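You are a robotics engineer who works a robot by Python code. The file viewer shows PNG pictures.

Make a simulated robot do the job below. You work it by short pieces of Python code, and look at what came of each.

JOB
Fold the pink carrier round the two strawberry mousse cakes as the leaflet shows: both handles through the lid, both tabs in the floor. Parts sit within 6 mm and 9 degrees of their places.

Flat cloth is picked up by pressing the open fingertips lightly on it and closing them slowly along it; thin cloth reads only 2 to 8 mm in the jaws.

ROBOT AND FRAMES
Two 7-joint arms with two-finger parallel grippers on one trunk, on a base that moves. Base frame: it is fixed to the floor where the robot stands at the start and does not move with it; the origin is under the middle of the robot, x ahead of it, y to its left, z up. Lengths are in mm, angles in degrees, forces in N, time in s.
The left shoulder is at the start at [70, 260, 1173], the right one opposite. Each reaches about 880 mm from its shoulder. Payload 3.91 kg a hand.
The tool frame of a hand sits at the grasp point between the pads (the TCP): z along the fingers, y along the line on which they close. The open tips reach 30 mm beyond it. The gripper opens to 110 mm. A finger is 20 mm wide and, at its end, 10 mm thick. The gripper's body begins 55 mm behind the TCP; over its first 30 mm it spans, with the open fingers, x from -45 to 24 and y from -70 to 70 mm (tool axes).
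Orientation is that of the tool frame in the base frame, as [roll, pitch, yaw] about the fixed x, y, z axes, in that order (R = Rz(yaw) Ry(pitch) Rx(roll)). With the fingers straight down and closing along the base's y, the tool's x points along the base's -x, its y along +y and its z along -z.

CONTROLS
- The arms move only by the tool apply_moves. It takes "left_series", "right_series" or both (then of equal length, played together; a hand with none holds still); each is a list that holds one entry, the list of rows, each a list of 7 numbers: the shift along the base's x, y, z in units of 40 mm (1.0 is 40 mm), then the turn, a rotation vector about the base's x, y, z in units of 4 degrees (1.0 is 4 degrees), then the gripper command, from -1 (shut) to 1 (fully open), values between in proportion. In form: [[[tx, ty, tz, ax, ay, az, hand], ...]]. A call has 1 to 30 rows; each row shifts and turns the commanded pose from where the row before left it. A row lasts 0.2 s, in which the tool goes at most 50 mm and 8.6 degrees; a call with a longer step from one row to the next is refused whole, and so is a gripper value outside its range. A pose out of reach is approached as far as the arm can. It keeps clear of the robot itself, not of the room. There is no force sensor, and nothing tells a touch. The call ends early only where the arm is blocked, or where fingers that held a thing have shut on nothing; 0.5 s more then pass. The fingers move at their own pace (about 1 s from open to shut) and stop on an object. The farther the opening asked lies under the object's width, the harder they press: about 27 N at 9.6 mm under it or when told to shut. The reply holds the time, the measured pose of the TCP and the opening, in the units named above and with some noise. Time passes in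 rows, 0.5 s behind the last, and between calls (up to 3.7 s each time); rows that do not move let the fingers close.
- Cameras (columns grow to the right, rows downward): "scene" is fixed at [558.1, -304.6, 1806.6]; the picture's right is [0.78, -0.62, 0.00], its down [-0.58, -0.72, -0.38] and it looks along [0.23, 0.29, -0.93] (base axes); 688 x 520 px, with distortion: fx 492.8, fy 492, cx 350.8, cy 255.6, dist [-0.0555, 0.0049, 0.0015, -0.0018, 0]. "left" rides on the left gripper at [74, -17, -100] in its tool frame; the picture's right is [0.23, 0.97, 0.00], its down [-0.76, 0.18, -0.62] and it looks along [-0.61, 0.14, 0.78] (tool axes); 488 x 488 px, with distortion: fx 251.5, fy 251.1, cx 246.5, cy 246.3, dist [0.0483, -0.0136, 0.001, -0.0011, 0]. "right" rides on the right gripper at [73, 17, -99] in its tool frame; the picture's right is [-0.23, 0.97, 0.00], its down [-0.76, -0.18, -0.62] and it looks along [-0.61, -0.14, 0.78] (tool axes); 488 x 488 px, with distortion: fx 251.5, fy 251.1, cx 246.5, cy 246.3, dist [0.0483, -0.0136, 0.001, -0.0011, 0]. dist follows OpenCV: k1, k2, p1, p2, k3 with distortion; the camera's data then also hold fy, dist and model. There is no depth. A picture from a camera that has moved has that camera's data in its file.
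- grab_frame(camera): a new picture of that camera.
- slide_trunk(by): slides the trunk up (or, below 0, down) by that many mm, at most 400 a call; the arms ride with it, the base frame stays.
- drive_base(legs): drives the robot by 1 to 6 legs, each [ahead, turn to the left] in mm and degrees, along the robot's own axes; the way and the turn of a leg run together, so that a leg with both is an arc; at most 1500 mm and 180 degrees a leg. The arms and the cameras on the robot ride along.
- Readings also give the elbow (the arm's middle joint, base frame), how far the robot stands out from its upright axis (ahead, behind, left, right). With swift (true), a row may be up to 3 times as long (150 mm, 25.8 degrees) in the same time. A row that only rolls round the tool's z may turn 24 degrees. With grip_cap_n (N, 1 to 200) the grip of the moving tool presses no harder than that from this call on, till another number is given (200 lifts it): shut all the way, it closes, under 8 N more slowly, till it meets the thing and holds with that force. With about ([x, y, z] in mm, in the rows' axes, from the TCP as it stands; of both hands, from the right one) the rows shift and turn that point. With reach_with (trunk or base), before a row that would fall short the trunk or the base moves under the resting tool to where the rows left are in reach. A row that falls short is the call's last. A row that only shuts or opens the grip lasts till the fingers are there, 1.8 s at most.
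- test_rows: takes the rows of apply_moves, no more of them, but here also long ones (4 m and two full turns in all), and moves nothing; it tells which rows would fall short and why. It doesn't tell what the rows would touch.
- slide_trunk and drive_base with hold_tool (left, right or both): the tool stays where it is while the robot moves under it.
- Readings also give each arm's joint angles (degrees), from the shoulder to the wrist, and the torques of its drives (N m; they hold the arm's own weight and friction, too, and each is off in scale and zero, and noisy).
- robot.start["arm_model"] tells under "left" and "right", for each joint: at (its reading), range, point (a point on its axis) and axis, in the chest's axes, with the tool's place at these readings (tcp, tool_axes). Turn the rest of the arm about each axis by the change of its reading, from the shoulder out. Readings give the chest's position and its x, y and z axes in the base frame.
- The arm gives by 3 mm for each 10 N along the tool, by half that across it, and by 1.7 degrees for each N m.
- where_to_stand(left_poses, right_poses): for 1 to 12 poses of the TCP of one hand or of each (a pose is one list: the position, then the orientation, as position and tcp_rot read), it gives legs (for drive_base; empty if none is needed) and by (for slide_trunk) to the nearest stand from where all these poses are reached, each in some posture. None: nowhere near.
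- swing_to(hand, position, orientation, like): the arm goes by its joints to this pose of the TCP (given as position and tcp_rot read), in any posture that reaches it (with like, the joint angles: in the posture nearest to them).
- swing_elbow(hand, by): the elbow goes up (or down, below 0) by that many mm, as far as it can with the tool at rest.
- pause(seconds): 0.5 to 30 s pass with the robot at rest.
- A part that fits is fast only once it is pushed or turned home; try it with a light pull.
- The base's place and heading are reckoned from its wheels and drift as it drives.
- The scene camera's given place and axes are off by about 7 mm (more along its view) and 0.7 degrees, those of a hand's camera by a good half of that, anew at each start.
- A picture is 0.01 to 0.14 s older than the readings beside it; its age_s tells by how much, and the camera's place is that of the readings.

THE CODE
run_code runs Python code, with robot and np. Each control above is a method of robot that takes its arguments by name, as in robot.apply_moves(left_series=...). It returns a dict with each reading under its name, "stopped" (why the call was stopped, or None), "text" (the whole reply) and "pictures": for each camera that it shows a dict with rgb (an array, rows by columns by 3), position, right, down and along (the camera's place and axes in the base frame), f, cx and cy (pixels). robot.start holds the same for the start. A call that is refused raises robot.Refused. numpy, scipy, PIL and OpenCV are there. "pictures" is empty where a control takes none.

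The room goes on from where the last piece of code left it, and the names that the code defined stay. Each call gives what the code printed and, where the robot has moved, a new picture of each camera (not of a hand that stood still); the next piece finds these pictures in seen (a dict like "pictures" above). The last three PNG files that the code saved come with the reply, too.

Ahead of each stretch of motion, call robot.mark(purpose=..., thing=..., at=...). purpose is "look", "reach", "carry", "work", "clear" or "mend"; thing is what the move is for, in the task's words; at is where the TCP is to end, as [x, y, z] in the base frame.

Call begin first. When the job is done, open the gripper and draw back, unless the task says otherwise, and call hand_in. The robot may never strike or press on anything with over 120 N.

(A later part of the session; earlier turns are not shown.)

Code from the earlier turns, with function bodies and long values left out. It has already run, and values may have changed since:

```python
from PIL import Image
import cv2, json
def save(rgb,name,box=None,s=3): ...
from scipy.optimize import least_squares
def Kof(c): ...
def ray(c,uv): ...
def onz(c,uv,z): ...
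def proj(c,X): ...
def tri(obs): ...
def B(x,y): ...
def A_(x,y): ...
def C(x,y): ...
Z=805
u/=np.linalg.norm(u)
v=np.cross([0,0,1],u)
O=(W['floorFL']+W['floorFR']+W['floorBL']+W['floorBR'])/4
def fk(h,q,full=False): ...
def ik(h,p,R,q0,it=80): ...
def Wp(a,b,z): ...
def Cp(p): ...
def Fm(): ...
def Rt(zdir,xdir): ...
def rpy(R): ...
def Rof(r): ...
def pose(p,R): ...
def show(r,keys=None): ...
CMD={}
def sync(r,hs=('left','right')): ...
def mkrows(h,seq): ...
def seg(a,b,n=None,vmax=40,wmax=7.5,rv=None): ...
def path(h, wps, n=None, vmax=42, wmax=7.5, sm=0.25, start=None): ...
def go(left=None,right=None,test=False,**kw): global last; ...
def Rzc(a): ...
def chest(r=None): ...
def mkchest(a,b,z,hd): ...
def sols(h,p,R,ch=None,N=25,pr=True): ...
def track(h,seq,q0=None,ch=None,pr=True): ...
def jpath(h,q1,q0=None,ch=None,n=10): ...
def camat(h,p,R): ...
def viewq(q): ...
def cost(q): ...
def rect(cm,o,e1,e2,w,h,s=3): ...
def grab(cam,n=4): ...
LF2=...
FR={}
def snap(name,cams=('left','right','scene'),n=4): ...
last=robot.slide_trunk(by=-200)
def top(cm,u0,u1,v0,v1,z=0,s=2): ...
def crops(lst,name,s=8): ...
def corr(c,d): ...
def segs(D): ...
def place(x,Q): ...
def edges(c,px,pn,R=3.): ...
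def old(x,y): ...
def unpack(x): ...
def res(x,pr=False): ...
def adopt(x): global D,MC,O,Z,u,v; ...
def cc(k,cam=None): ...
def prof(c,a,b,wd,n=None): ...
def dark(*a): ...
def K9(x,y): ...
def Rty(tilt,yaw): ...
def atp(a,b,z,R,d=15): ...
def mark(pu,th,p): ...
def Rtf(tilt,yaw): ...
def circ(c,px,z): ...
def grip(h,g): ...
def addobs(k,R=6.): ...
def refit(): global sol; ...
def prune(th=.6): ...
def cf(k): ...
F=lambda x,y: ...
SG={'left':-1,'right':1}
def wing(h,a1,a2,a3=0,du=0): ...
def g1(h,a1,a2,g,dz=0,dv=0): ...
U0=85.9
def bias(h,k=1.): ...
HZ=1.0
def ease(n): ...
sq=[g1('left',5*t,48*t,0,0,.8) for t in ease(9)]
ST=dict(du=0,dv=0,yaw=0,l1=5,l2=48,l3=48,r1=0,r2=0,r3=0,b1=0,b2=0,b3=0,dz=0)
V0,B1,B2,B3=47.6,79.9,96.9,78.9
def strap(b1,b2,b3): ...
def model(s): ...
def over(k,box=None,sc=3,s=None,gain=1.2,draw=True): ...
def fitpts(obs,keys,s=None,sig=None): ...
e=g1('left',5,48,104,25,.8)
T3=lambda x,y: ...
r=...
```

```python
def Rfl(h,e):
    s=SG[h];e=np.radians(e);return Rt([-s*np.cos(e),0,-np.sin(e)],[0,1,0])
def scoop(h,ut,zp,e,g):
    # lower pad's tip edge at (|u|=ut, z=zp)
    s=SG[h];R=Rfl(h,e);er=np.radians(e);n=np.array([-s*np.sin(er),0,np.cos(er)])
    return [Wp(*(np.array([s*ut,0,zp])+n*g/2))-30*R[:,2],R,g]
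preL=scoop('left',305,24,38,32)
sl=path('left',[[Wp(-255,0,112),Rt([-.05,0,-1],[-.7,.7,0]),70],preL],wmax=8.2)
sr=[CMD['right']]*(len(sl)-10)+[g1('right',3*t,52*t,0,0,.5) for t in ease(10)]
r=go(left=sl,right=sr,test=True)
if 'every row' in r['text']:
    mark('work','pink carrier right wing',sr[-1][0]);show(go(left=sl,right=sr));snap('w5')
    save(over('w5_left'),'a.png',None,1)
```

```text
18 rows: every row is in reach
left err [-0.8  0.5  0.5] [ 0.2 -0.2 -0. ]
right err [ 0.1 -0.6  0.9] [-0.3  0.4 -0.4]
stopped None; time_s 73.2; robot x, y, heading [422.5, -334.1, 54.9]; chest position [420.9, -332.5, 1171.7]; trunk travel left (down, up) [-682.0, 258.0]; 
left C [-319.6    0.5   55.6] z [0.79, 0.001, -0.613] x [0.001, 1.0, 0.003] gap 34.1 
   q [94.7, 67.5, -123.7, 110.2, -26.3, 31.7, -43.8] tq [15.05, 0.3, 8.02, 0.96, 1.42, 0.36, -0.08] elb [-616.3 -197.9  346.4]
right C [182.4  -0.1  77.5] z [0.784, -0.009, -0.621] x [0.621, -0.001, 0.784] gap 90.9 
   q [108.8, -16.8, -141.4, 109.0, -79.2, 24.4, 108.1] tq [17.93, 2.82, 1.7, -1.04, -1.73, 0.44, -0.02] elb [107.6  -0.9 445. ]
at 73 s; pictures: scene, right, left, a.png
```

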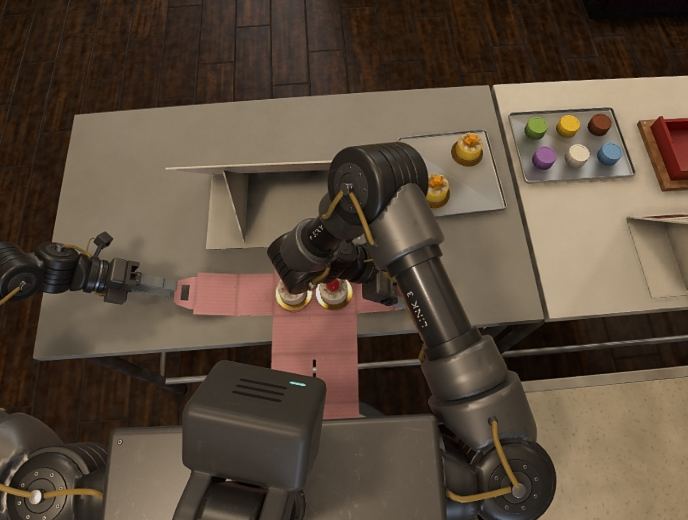

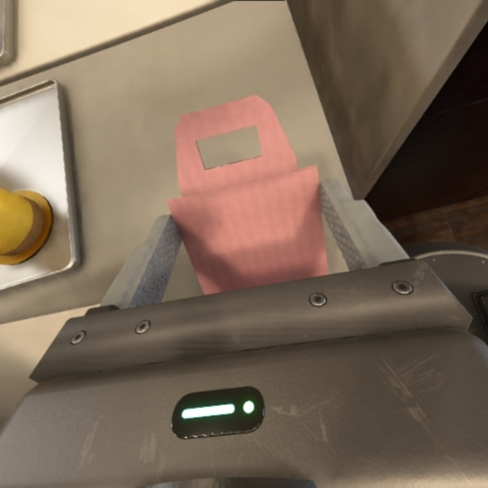

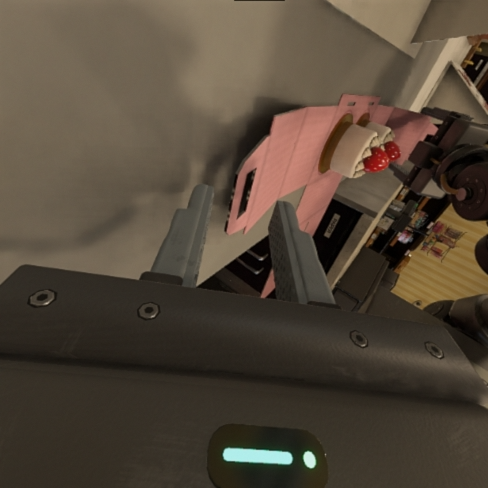

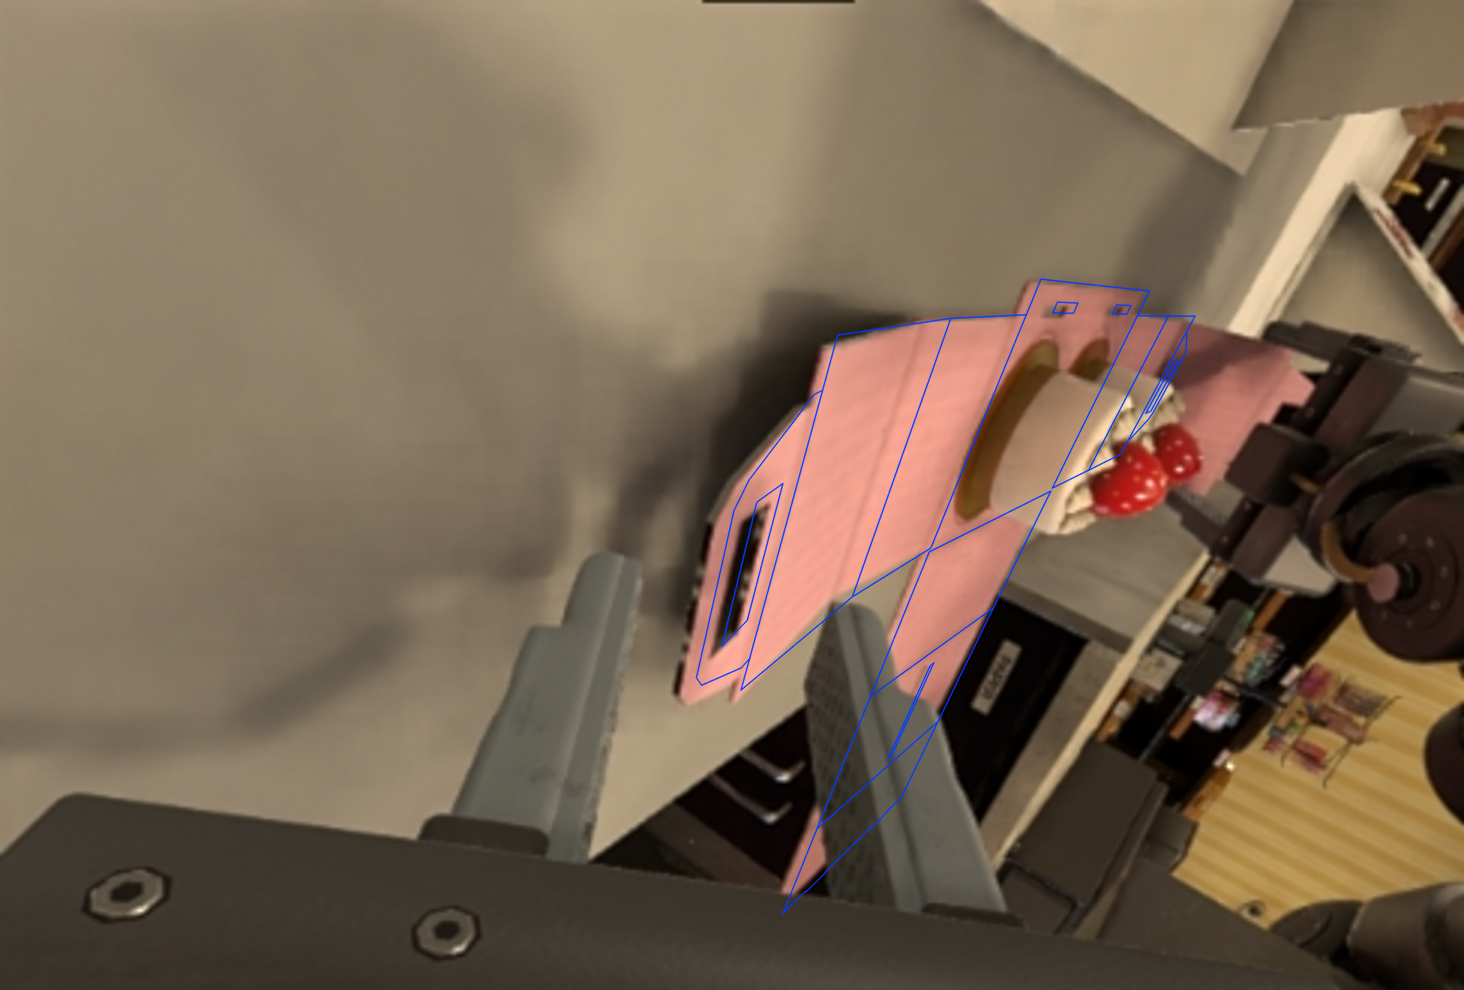

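```python
ST.update(l1=0,l2=11,l3=11,r1=3,r2=52,r3=52,dv=0)
save(over('w5_scene',(160,240,440,430),5),'a.png',None,1)
save(over('w5_left',(300,70,450,190),9,draw=False),'b.png',None,1)
save(over('w5_right',(100,60,400,310),4),'c.png',None,1)
```

```text
at 73 s; pictures: a.png, b.png, c.png
```

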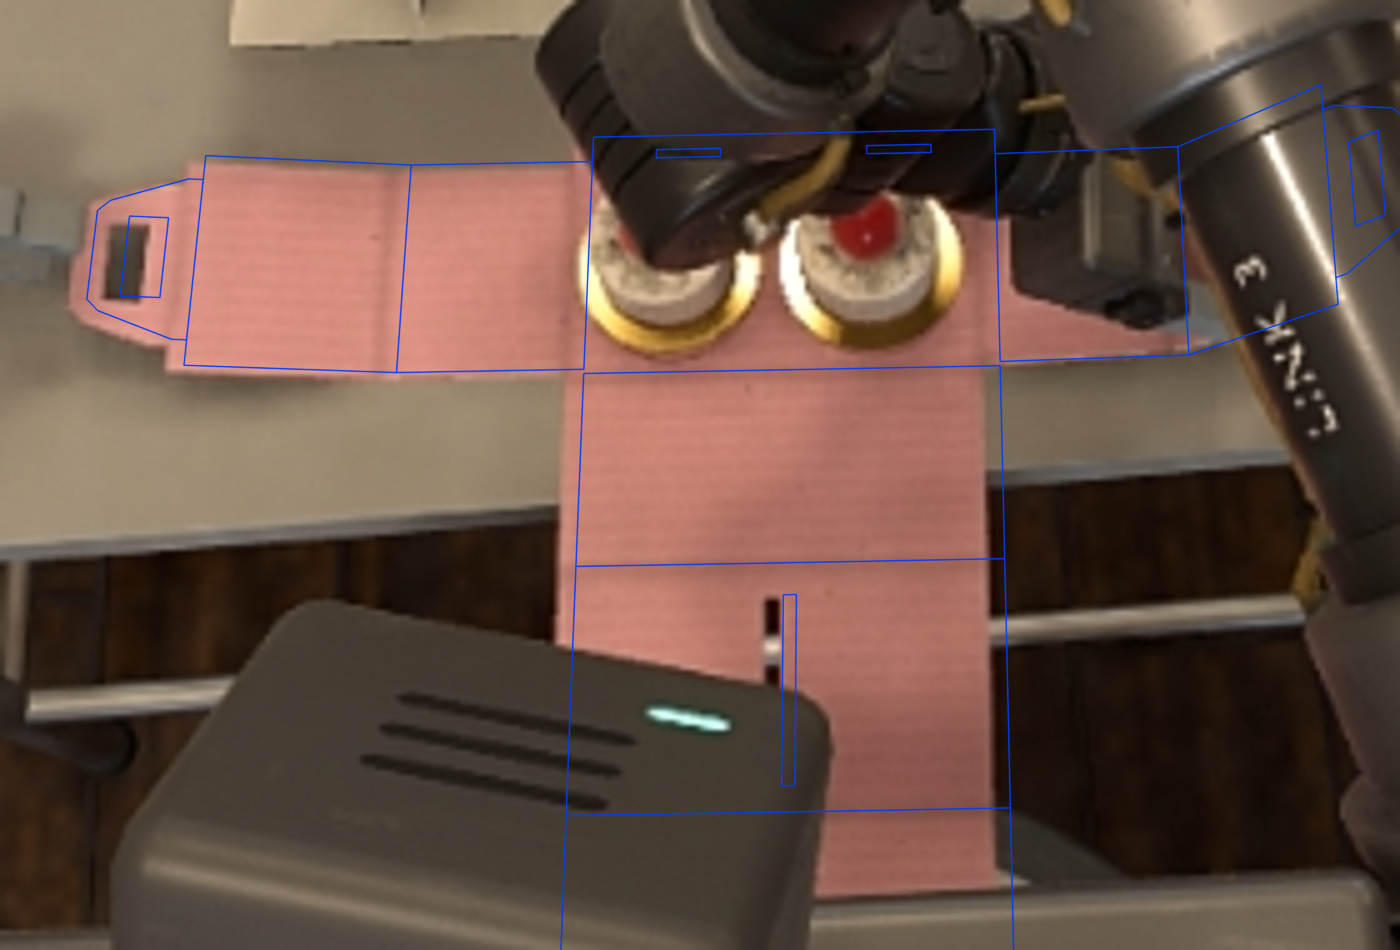

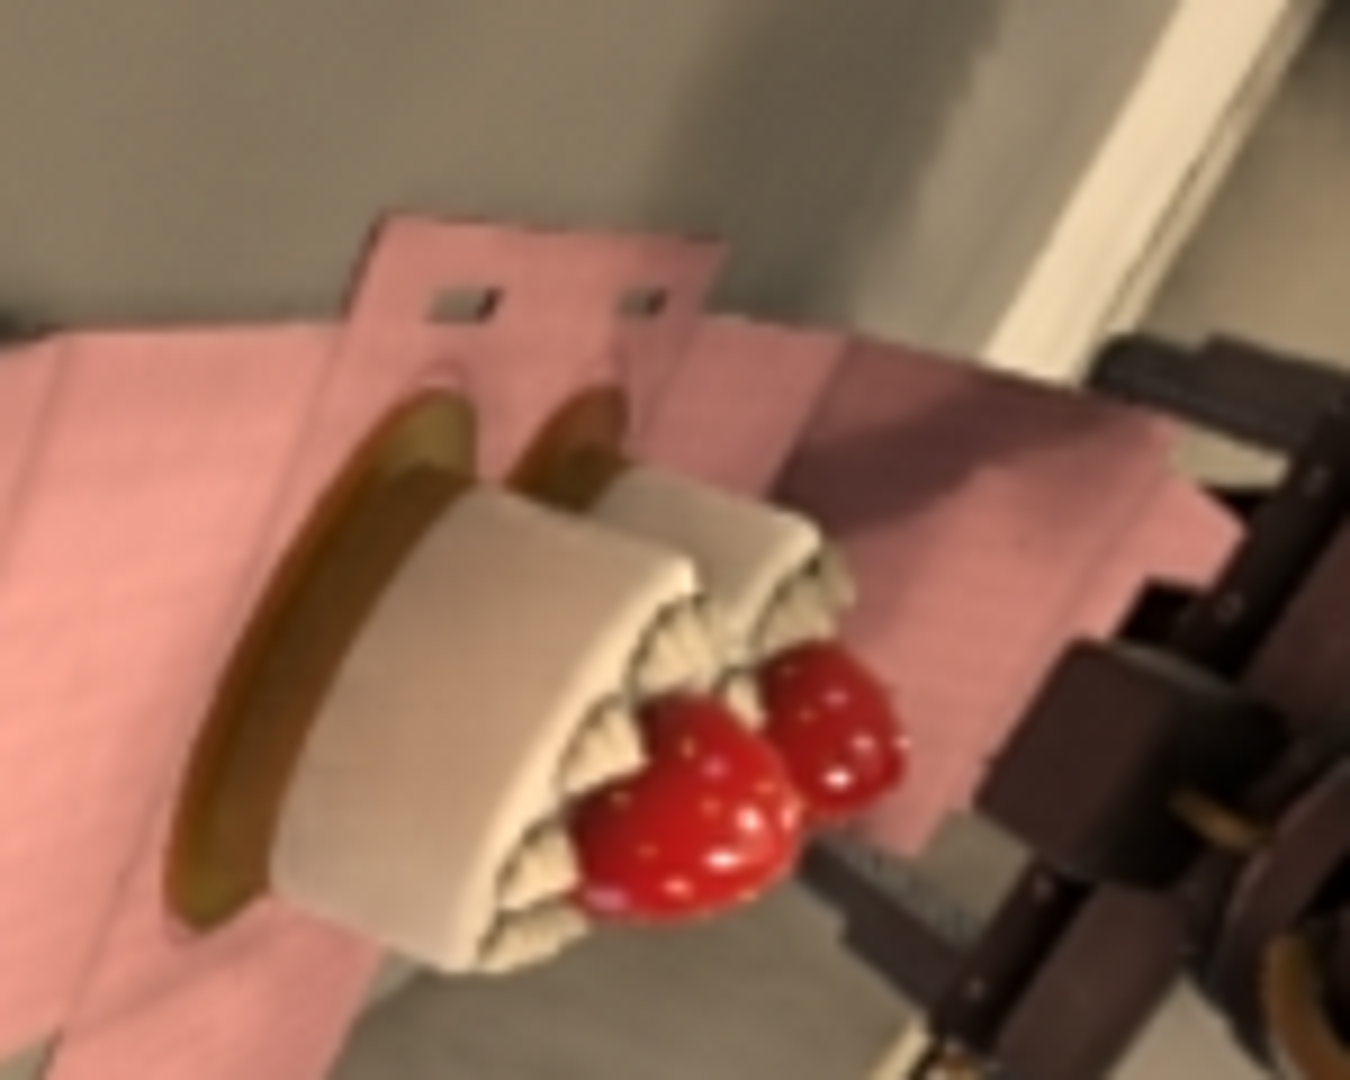

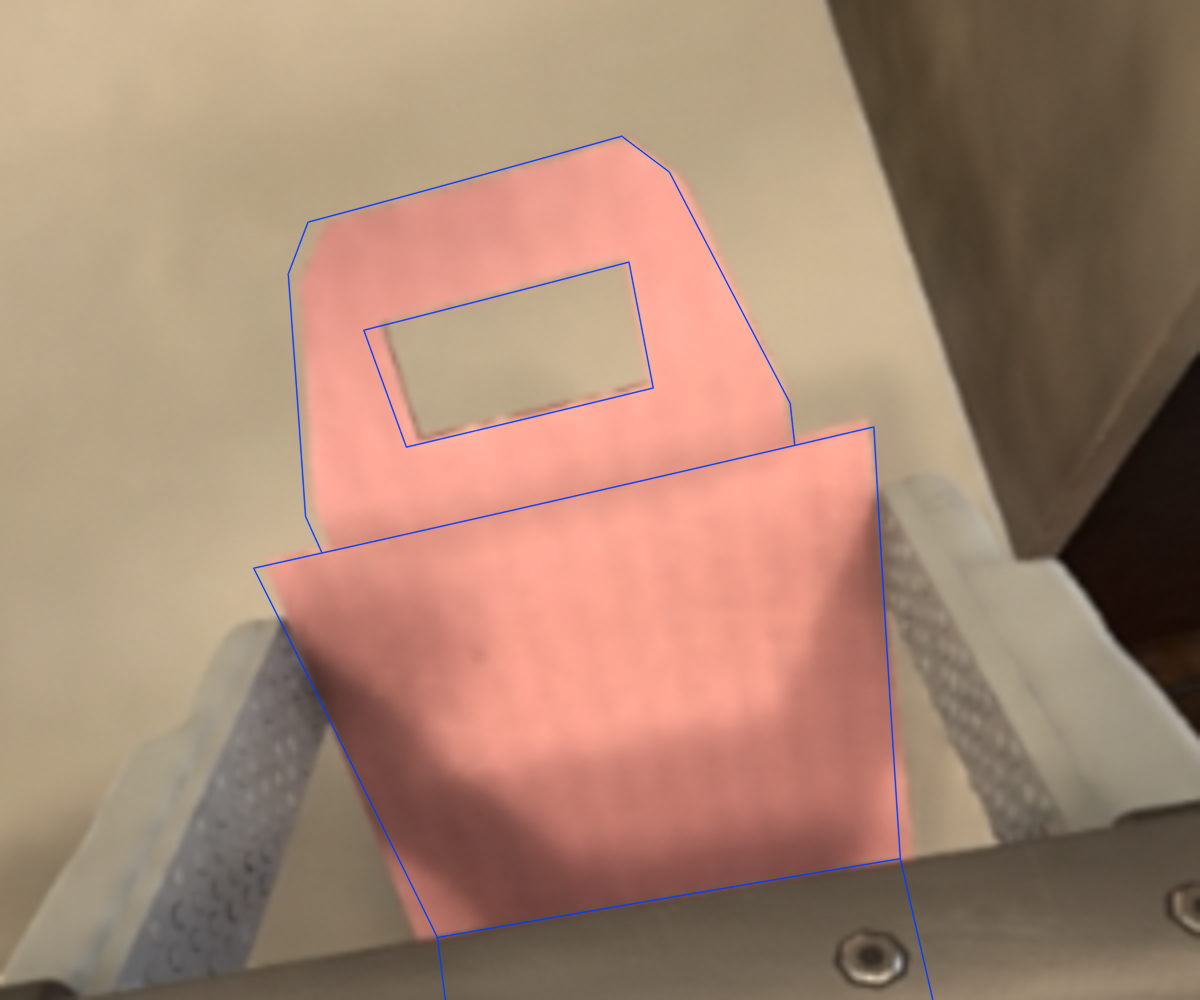

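```python
def Tb(box,s): return lambda x,y:np.array([box[0]+x/s-.5,box[1]+y/s-.5])
a=Tb((160,240),5);b=Tb((300,70),9);c_=Tb((100,60),4)
obs=[('w5_scene','ltop',1,a(165,371)),('w5_scene','ltop',4,a(188,161)),('w5_scene','lwall',0,a(565,374)),('w5_scene','rwall',0,a(983,365)),('w5_scene','slit',0,a(765,598)),
('w5_left','floor',1,b(385,213)),('w5_left','floor',2,b(729,240)),('w5_left','rtop',4,b(1180,420)),('w5_left','rtop',1,b(920,858)),('w5_left','rtop',5,b(845,332)),('w5_left','ltop',5,b(60,333)),('w5_left','ltop',4,T3(822,346)),('w5_left','ltop',1,T3(733,705)),('w5_left','lhandle',3,T3(677,694)),('w5_left','lhandle',4,T3(710,522)),
('w5_right','rtop',4,c_(266,562)),('w5_right','rtop',1,c_(873,418)),('w5_right','rhole',2,c_(382,325)),('w5_right','rhole',1,c_(628,263))]
ST.update(fitpts(obs,['du','dv','yaw','l1','l2','l3','r1','r2','r3']))
E=model(ST);print([Cp(E['lhandle'][i]) for i in (3,4)])
```

```text
{'du': -7.3, 'dv': -1.4, 'yaw': 0.2, 'l1': -1.0, 'l2': 12.8, 'l3': 12.9, 'r1': 7.4, 'r2': 42.0, 'r3': 46.7} res [ 0.3 -0.1  0.  -0.2  0.3 -0.  -0.  -0.1  0.3  0.1  1.4  0.2  1.   0.5  1.4 -0.5 -0.5 -0.3  0.3  0.1  0.3 -1.3  0.7  0.1 -0.9 -0.3 -0.5 -0.  -0.1  1.2  0.8
 -0.1 -0.8  1.  -0.4  0.1  1.1 -0.8]
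[array([-294.3,  -21.9,   27.8]), array([-294.4,   16.7,   27.8])]
at 73 s; pictures: none, as the robot has not moved
```

```python
def sh(P_,du=0,dv=0,dz=0): return [P_[0]+du*u+dv*v+[0,0,dz],P_[1],P_[2]]
p0,p1,p2,p3,d=wing('right',1,46,du=-7.3);n=d(54+90)
tr=[Wp(*(p1+67.5*d(46)+29.2*n+[0,.5,0])),Rt(-n,d(54)),0]
tl=sh(scoop('left',280,14,38,32),dv=-2)
sl=path('left',[tl],n=4);sr=path('right',[tr],n=4)
r=go(left=sl,right=sr,test=True)
if 'every row' in r['text']:
    mark('work','pink carrier right wing',tr[0]);show(go(left=sl,right=sr,grip_cap_n=18));snap('w6')
    ST.update(r1=1,r2=46,r3=46)
    save(over('w6_left',(130,50,460,290),4),'a.png',None,1)
```

```text
4 rows: every row is in reach
left err [-0.2 -0.1  0.1] [ 0.2 -0.2 -0.1]
right err [-0.3 -0.1  1. ] [-0.1  0.2 -0. ]
stopped None; time_s 74.5; robot x, y, heading [422.5, -334.1, 54.9]; chest position [420.7, -332.5, 1171.7]; trunk travel left (down, up) [-682.0, 258.0]; 
left C [-293.9   -2.1   45.2] z [0.79, 0.0, -0.613] x [0.003, 1.0, 0.003] gap 32.0 
   q [91.8, 65.1, -122.7, 112.0, -23.8, 27.6, -42.0] tq [15.03, 0.2, 8.18, 0.47, 1.58, 0.37, -0.06] elb [-611.3 -184.4  342.2]
right C [179.2   0.4  69.1] z [0.807, -0.001, -0.591] x [0.591, 0.002, 0.807] gap 90.3 
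   q [106.6, -19.0, -143.0, 106.4, -80.4, 24.8, 107.5] tq [17.81, 2.13, 1.45, -0.83, -1.74, 0.16, 0.2] elb [ 92.3  -3.4 432. ]
at 75 s; pictures: scene, right, left, a.png
```

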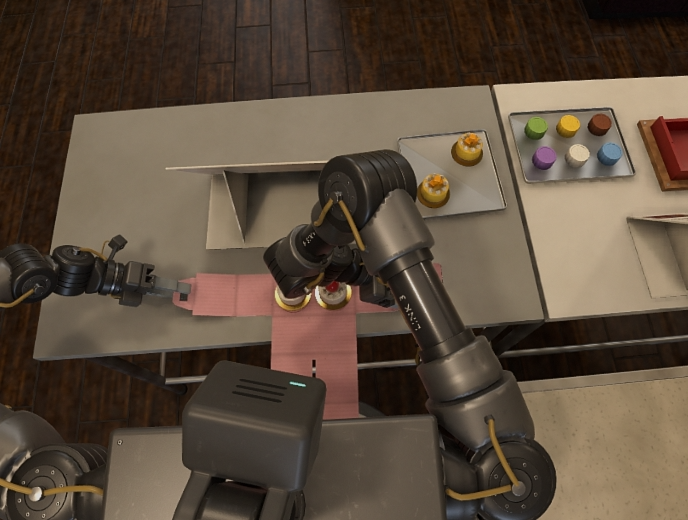

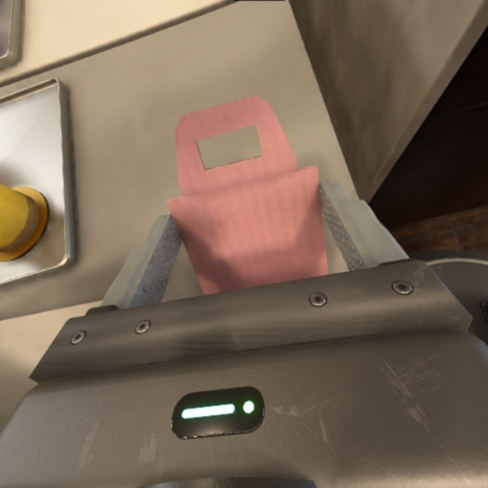

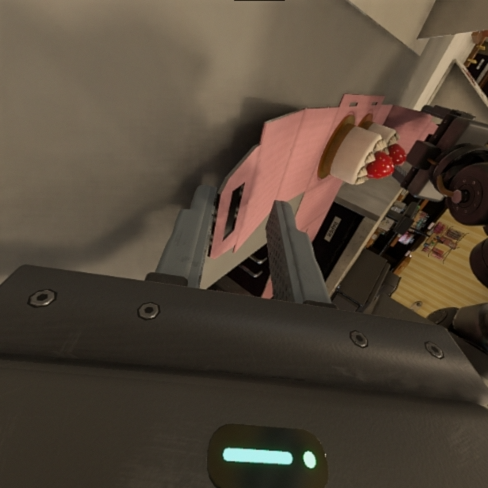

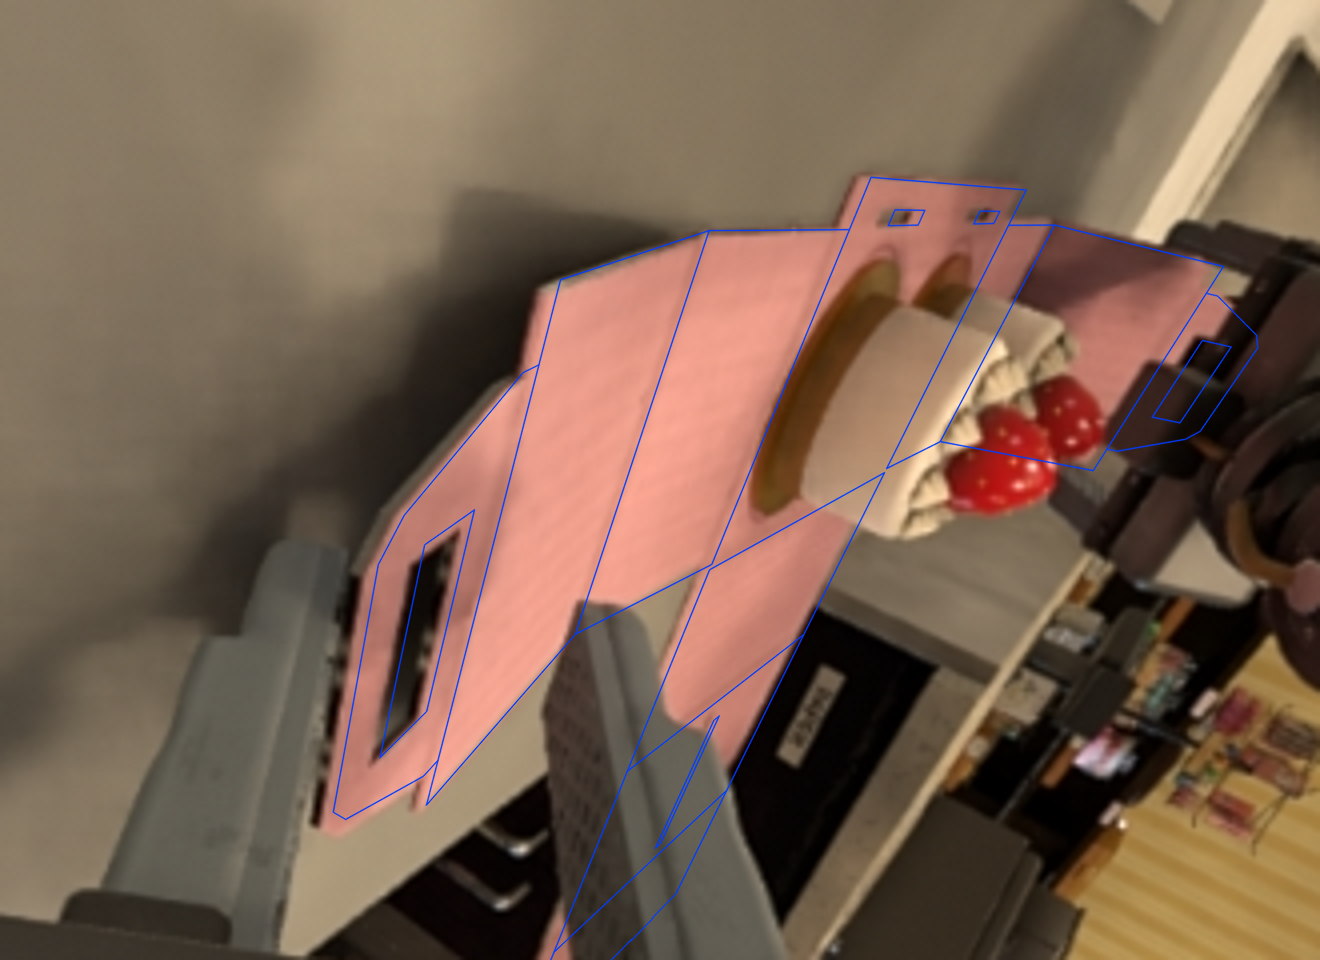

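```python
mark('reach','pink carrier left handle',CMD['left'][0])
r=go(left=grip('left',0),grip_cap_n=20);print(r['left_finger_gap'])
R_=CMD['right'][1];st=[CMD['right'][0],R_,104]
preR=sh(scoop('right',296,24,38,32),dv=-1)
sr=[st]+path('right',[[st[0]-12*R_[:,2]+[0,0,10],R_,104],[Wp(245,0,112),Rt([.05,0,-1],[.7,.7,0]),70],preR],wmax=8.2,start=st)
r=go(right=sr,test=True)
if 'every row' in r['text']:
    mark('reach','pink carrier right handle',preR[0]);show(go(right=sr));snap('w7')
    ST.update(r1=0,r2=13,r3=13,l1=1,l2=17,l3=38,du=-8.5)
    save(over('w7_left',(130,50,460,290),4),'a.png',None,1);save(over('w7_right',(30,50,360,290),4),'b.png',None,1);save(over('w7_scene',(160,240,480,350),4.5),'c.png',None,1)
```

```text
left err [ 0.9 -1.3  0.8] [ 0.1 -0.4 -0.1]
1.3
20 rows: every row is in reach
right err [ 0.7 -0.3  0.5] [ 0.  -0.2  0.1]
stopped None; time_s 80.7; robot x, y, heading [422.5, -334.1, 54.9]; chest position [422.2, -332.6, 1170.7]; trunk travel left (down, up) [-682.0, 258.0]; 
left C [-293.    -3.1   46.4] z [0.787, -0.003, -0.617] x [0.003, 1.0, -0.002] gap 1.3 
   q [92.0, 65.1, -122.5, 112.1, -24.1, 27.7, -41.6] tq [14.34, -0.11, 7.64, 1.04, 1.68, 0.24, -0.25] elb [-610.9 -186.5  338.3]
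right C [310.5  -1.3  55.6] z [-0.786, -0.001, -0.618] x [-0.001, 1.0, 0.0] gap 33.7 
   q [96.1, 74.6, -124.3, 111.2, -29.5, 32.7, -46.6] tq [11.51, -2.51, 7.27, 0.49, 1.1, 0.58, 0.07] elb [ 598.6 -202.2  347.2]
at 81 s; pictures: scene, right, left, a.png, b.png, c.png
```

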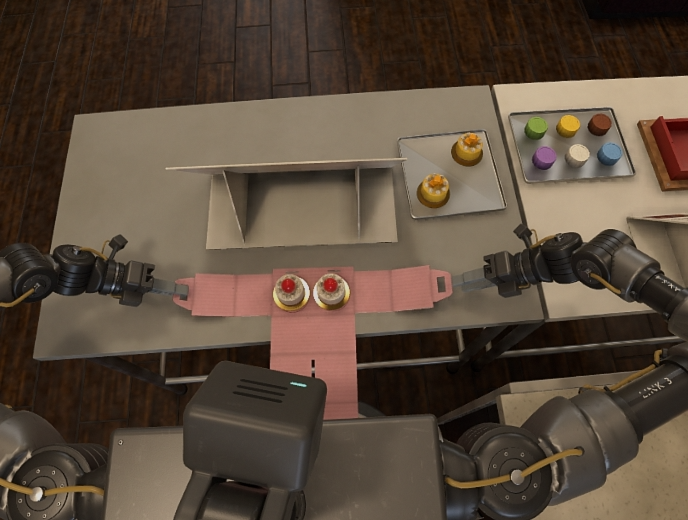

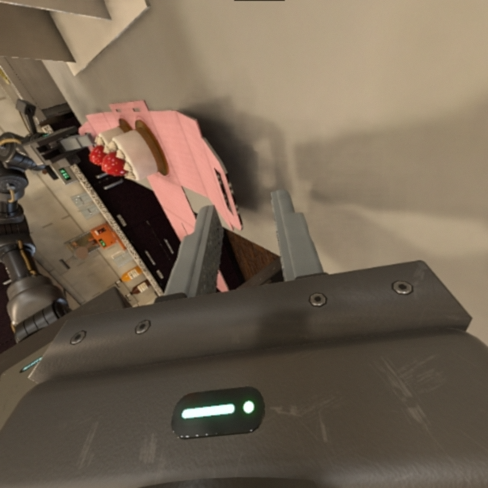

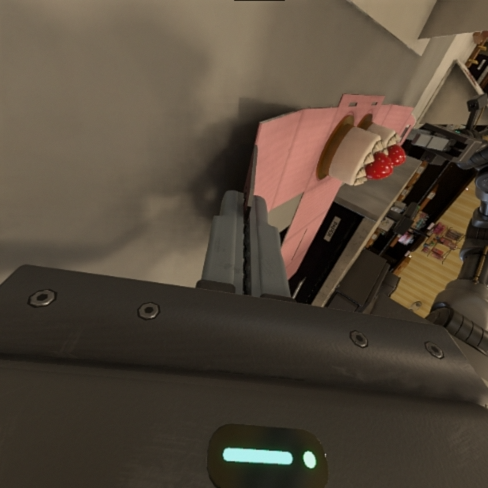

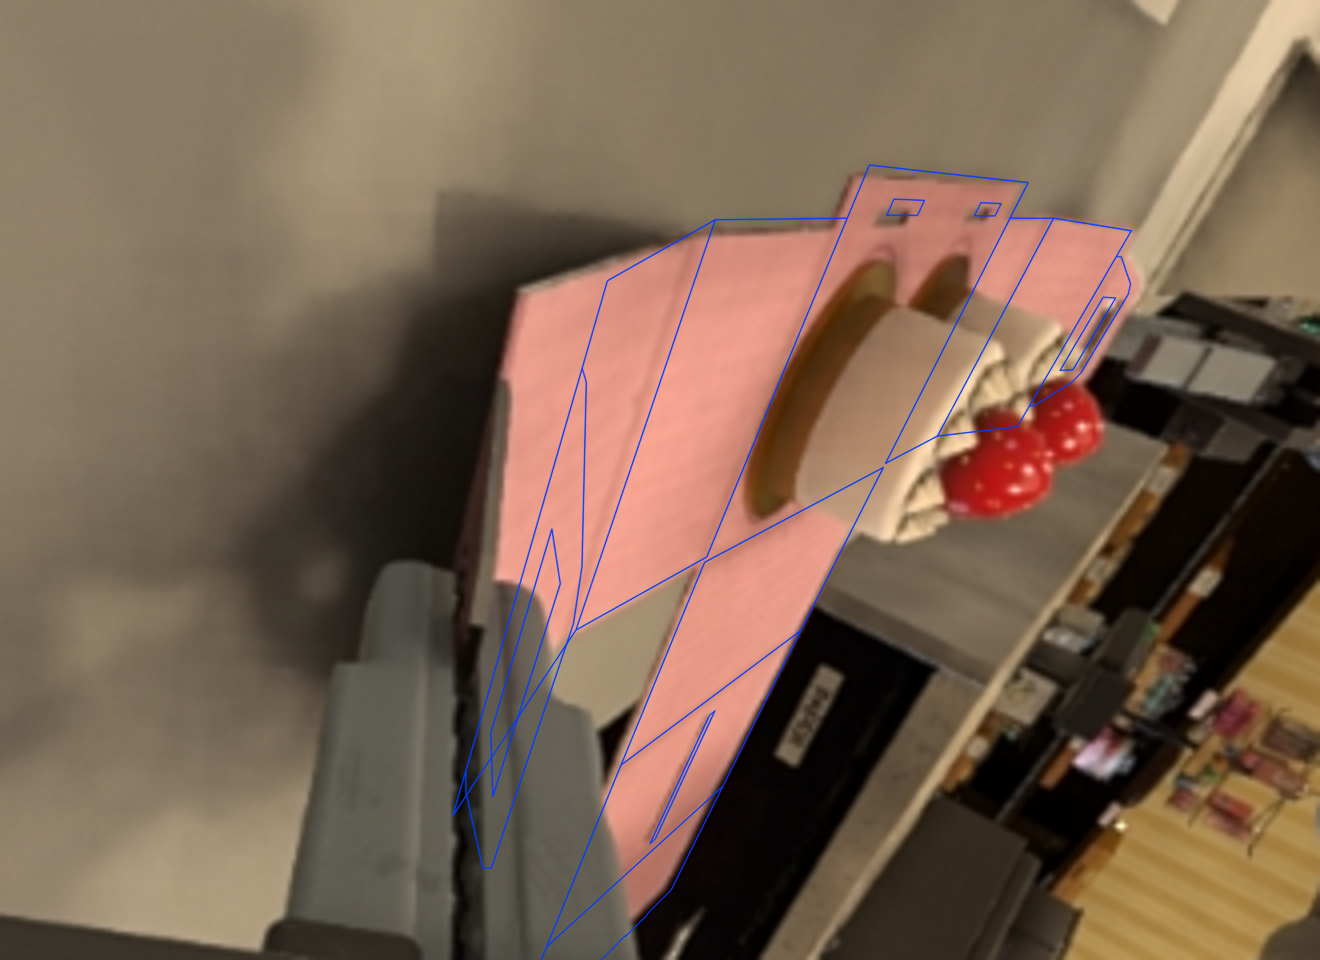

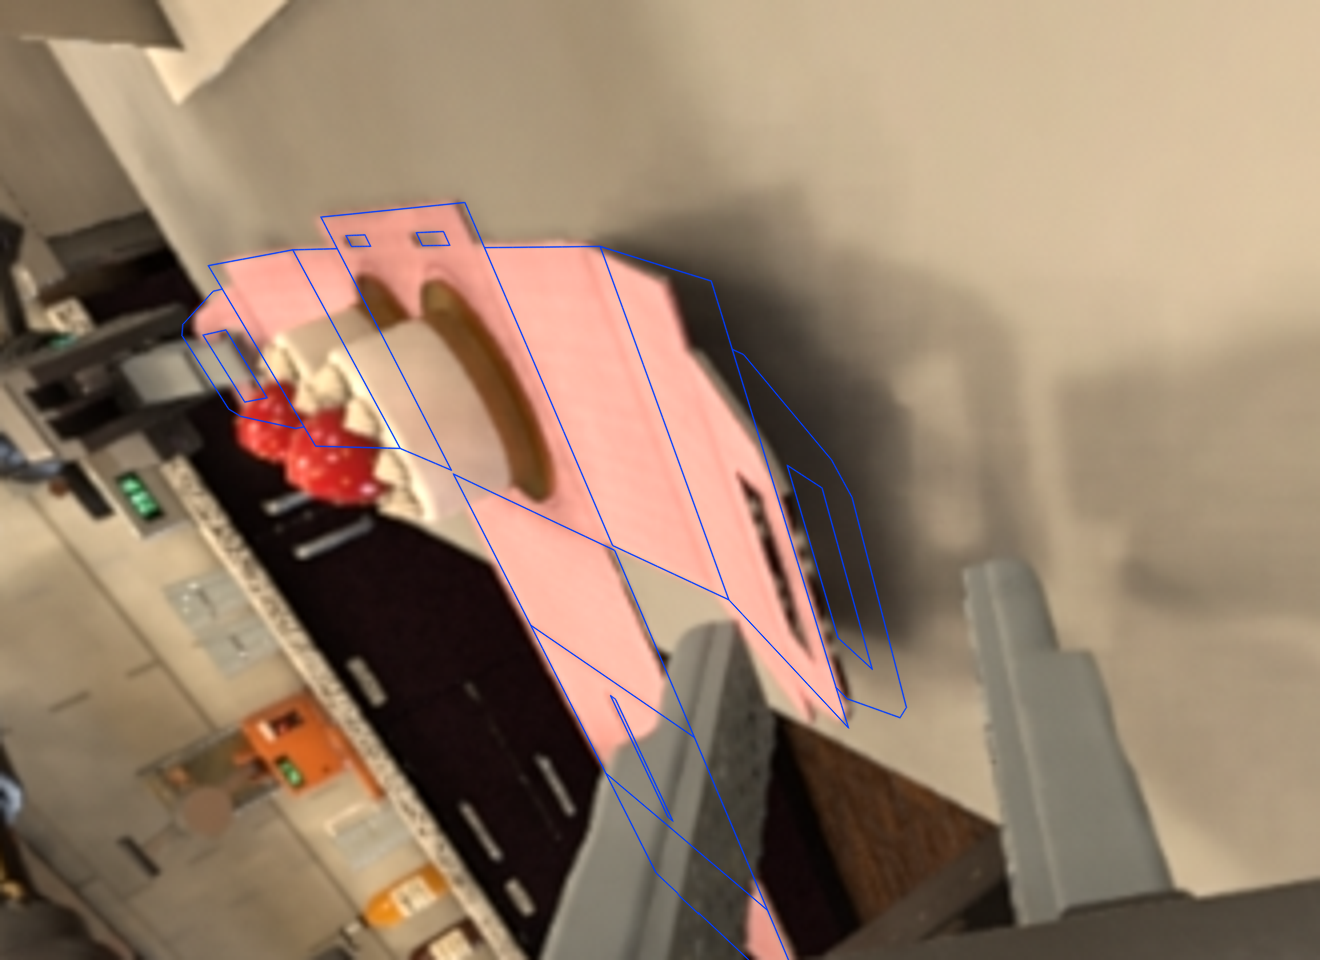

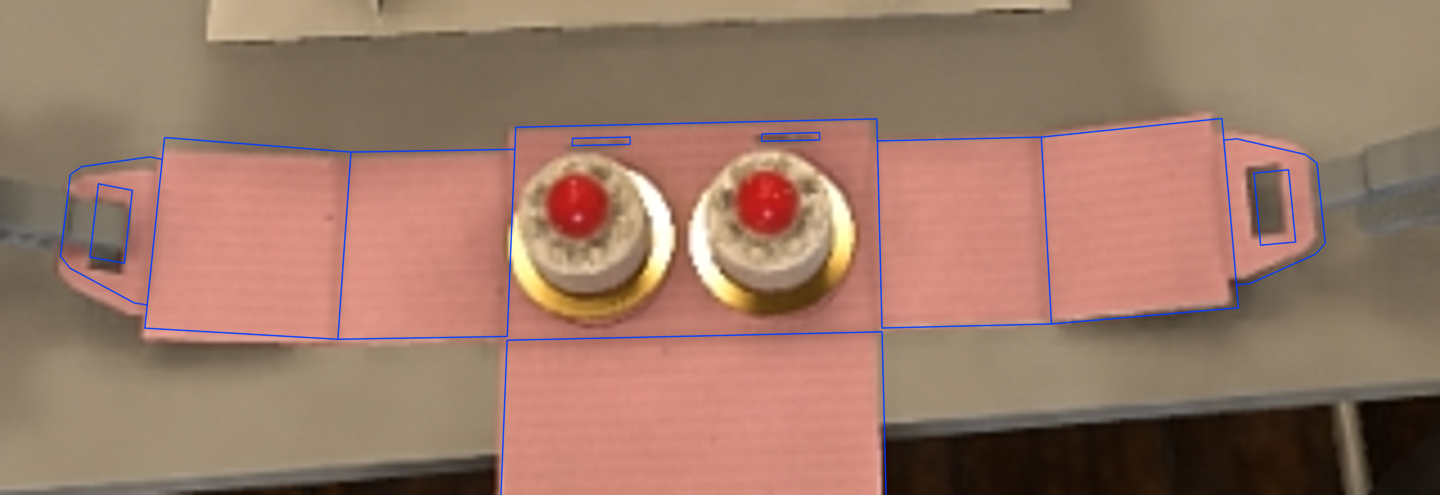

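```python
a=Tb((160,240),4.5);b=Tb((130,50),4);c_=Tb((30,50),4)
obs=[('w7_scene','ltop',1,a(142,338)),('w7_scene','ltop',4,a(163,149)),('w7_scene','floor',1,a(509,128)),('w7_scene','floor',2,a(873,119)),('w7_scene','rtop',4,a(1215,112)),('w7_scene','rtop',1,a(1230,304)),
('w7_left','floor',1,b(851,176)),('w7_left','ltop',4,b(519,291)),('w7_left','lhandle',7,b(503,378)),('w7_left','lhandle',4,b(478,630)),('w7_left','rtop',4,b(1133,235)),
('w7_right','floor',2,c_(460,201)),('w7_right','rtop',5,c_(586,241)),('w7_right','rtop',4,c_(670,278)),('w7_right','rtop',1,c_(812,722)),('w7_right','rhandle',3,c_(850,708)),('w7_right','rhandle',4,c_(790,492)),('w7_right','ltop',4,c_(222,260))]
ST.update(fitpts(obs,['du','dv','yaw','l1','l2','l3','r1','r2','r3']))
E=model(ST);print([Cp(E['rhandle'][i]) for i in (3,4)])
def intool(h,X): return Rof(last[h+'_tcp_rot']).T@(X-np.array(last[h+'_position']))
print(intool('left',(E['ltop'][1]+E['ltop'][4])/2))
for p1,p2,p3 in [((577,207),(1000,480),(270,418)),((767,202),(1066,423),(335,458))]:
    X,e=tri([(cc('w7_scene'),a(*p1)),(cc('w7_left'),b(*p2)),(cc('w7_right'),c_(*p3))]);print(Cp(X),e)
def onu(c,px,uu):
    o,d=ray(c,px);return Cp(o+d*((O+uu*u-o)@u)/(d@u))
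def onv(c,px,vv):
    o,d=ray(c,px);return Cp(o+d*((O+vv*v-o)@v)/(d@v))
print('berry top',onu(cc('w7_left'),b(1052,495),-54),onu(cc('w7_right'),c_(288,470),30))
```

```text
{'du': -13.2, 'dv': -2.4, 'yaw': 0.8, 'l1': -3.9, 'l2': 15.7, 'l3': 37.9, 'r1': 0.4, 'r2': 15.6, 'r3': 16.7} res [-0.5  0.7 -1.2  0.6 -1.   0.7 -1.6  0.  -1.2  0.  -0.4 -0.5  1.8 -0.6  0.8 -0.3 -0.2 -0.6 -0.   0.2  2.1 -1.4 -0.3  0.6  0.4  0.6 -0.3 -0.1  1.6  0.4  0.6
 -0.6 -0.4  0.9  1.7  2. ]
[array([272.4, -17.5,  36.2]), array([271.8,  21.1,  36.2])]
[-2.8 -0.6 44.1]
[-57.7  -2.3  59.1] [3.3, 2.7, 5.5]
[27.6 -1.8 58. ] [2.5, 1.1, 1.5]
berry top [-54.   -4.4  72.5] [30.   2.  72.7]
at 81 s; pictures: none, as the robot has not moved
```

```python
FN={}
def cc(k,cam=None):
    c=FR[k] if isinstance(k,str) else k;c=corr(c,MC[cam or c['cam']])
    return corr(c,FN[k]) if isinstance(k,str) and k in FN else c
def fitpts(obs,keys,s=None,sig=None):
    s=dict(s or ST);x0=np.array([s[k] for k in keys],float);fr=sorted({o[0] for o in obs if 'scene' not in o[0]});nk=len(keys)
    for k in fr:FN.pop(k,None)
    C0={k:cc(k) for k in {o[0] for o in obs}}
    def f(x):
        E=model({**s,**dict(zip(keys,x))});C_=dict(C0);fn=x[nk:].reshape(-1,6)
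        for j,k in enumerate(fr):C_[k]=corr(C0[k],fn[j])
        return np.concatenate([(proj(C_[k],E[n][i])[0]-px)/.5 for k,n,i,px in obs]+[(x[:nk]-x0)/np.array(sig or [50]*nk),(fn/np.array([.8]*3+[.15]*3)).ravel()])
    r=least_squares(f,np.r_[x0,np.zeros(6*len(fr))],loss='soft_l1',f_scale=2)
    for j,k in enumerate(fr):FN[k]=r.x[nk:].reshape(-1,6)[j]
    print({k:round(float(a),1) for k,a in zip(keys,r.x)},'res',r.fun[:2*len(obs)]*.5,'fn',r.x[nk:]);return dict(zip(keys,r.x))
ST.update(l1=0,r1=0,dz=.9)
ST.update(fitpts(obs,['du','dv','yaw','l2','l3','r2','r3','dz'],sig=[50]*7+[.7]))
E=model(ST);print([Cp(E['rhandle'][i]) for i in (3,4)],Cp((E['ltop'][1]+E['ltop'][4])/2))
print(CMD['left'][1].T@((E['ltop'][1]+E['ltop'][4])/2-CMD['left'][0]))
```

```text
{'du': -11.2, 'dv': -2.1, 'yaw': 0.7, 'l2': 12.6, 'l3': 38.0, 'r2': 16.0, 'r3': 16.3, 'dz': 0.0} res [-0.3  0.1 -0.9 -0.1  0.   0.4 -0.6  0.  -0.2  0.2  0.4 -0.3  0.4  0.2  0.5  0.  -0.5 -0.3 -0.   0.1 -0.  -0.1 -0.8 -0.5  0.6 -0.3 -0.5 -0.2  0.9  0.5  0.5
 -0.4 -0.2  1.   0.1  0.5] fn [ 1.1 -0.4 -0.7 -0.1 -0.1 -0.1  1.   0.9 -0.8  0.  -0.1  0.1]
[array([274.2, -18.1,  36.1]), array([273.8,  20.5,  36.1])] [-258.1   -5.    19.6]
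[-3.   1.9 43.8]
at 81 s; pictures: none, as the robot has not moved
```

```python
tr=sh(scoop('right',257.5,21.3,38,32),dv=1.5)
mark('reach','pink carrier right handle',tr[0])
show(go(right=path('right',[tr],n=3)+[[tr[0],tr[1],0]],grip_cap_n=20));snap('w8')
ST.update(r3=38)
save(over('w8_right',(30,50,360,290),4),'b.png',None,1)
```

```text
right err [-1.7  0.4 -1.1] [0.2 0.2 0.2]
stopped None; time_s 83.5; robot x, y, heading [422.5, -334.1, 54.9]; chest position [422.2, -332.5, 1170.7]; trunk travel left (down, up) [-682.0, 258.0]; 
left C [-292.5   -3.1   46.1] z [0.789, -0.002, -0.614] x [0.001, 1.0, -0.002] gap 1.3 
   q [91.9, 65.0, -122.5, 112.1, -24.0, 27.6, -41.5] tq [14.29, 0.74, 7.57, 0.27, 1.29, 0.14, -0.17] elb [-610.9 -186.5  338.3]
right C [269.6   1.9  51.3] z [-0.79, 0.0, -0.613] x [-0.003, 1.0, 0.003] gap 1.3 
   q [92.8, 70.8, -122.4, 114.0, -25.6, 27.6, -42.5] tq [11.78, 0.17, 6.9, -0.2, 0.99, 0.41, 0.06] elb [ 589.8 -179.9  341.9]
at 84 s; pictures: scene, right, b.png
```

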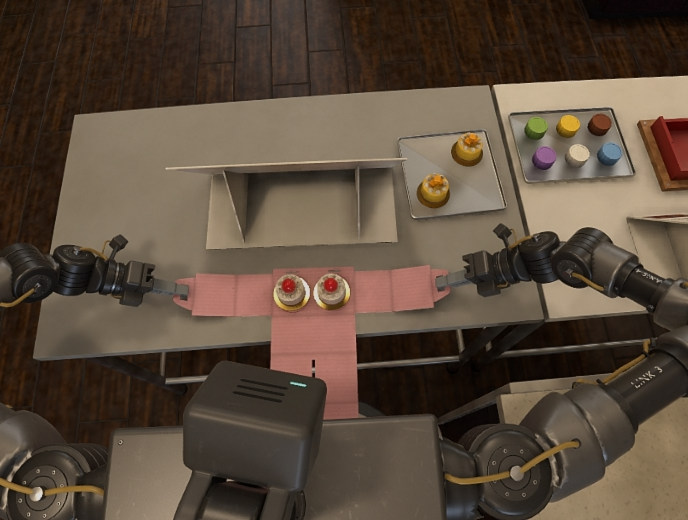

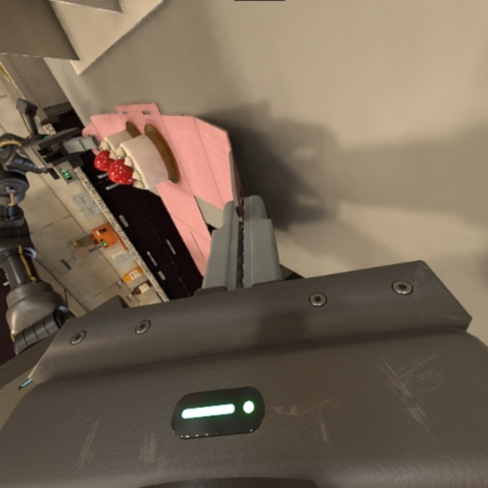

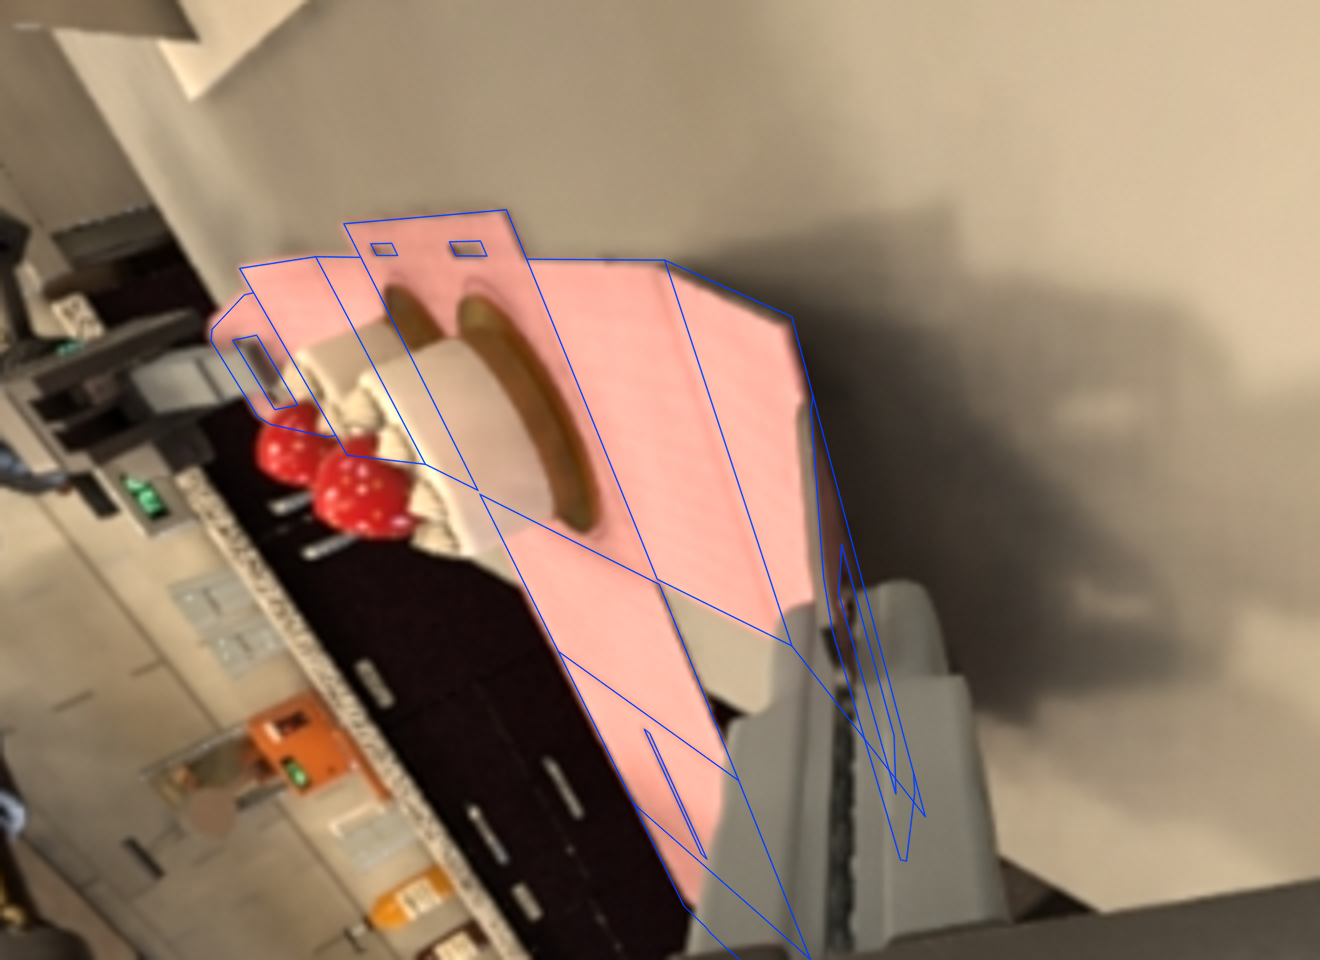

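```python
FR['LF2_left']=dict(LF2,cam='left')
save(FR['hi_left']['rgb'],'a.png',(0,0,488,330),3);save(FR['hi_right']['rgb'],'b.png',(200,100,488,290),5)
print('table edge',[Cp(onz(cc('s0_scene'),B(*q),Z)) for q in [(2,441),(458,407),(808,380),(1278,344)]])
print(Cp(last['chest position']))
```

```text
table edge [array([-319.6, -118. ,    0. ]), array([ -88.1, -104.1,    0. ]), array([ 89.1, -93.5,   0. ]), array([330., -80.,   0.])]
[ -11.3 -420.3  350.9]
at 84 s; pictures: a.png, b.png
```

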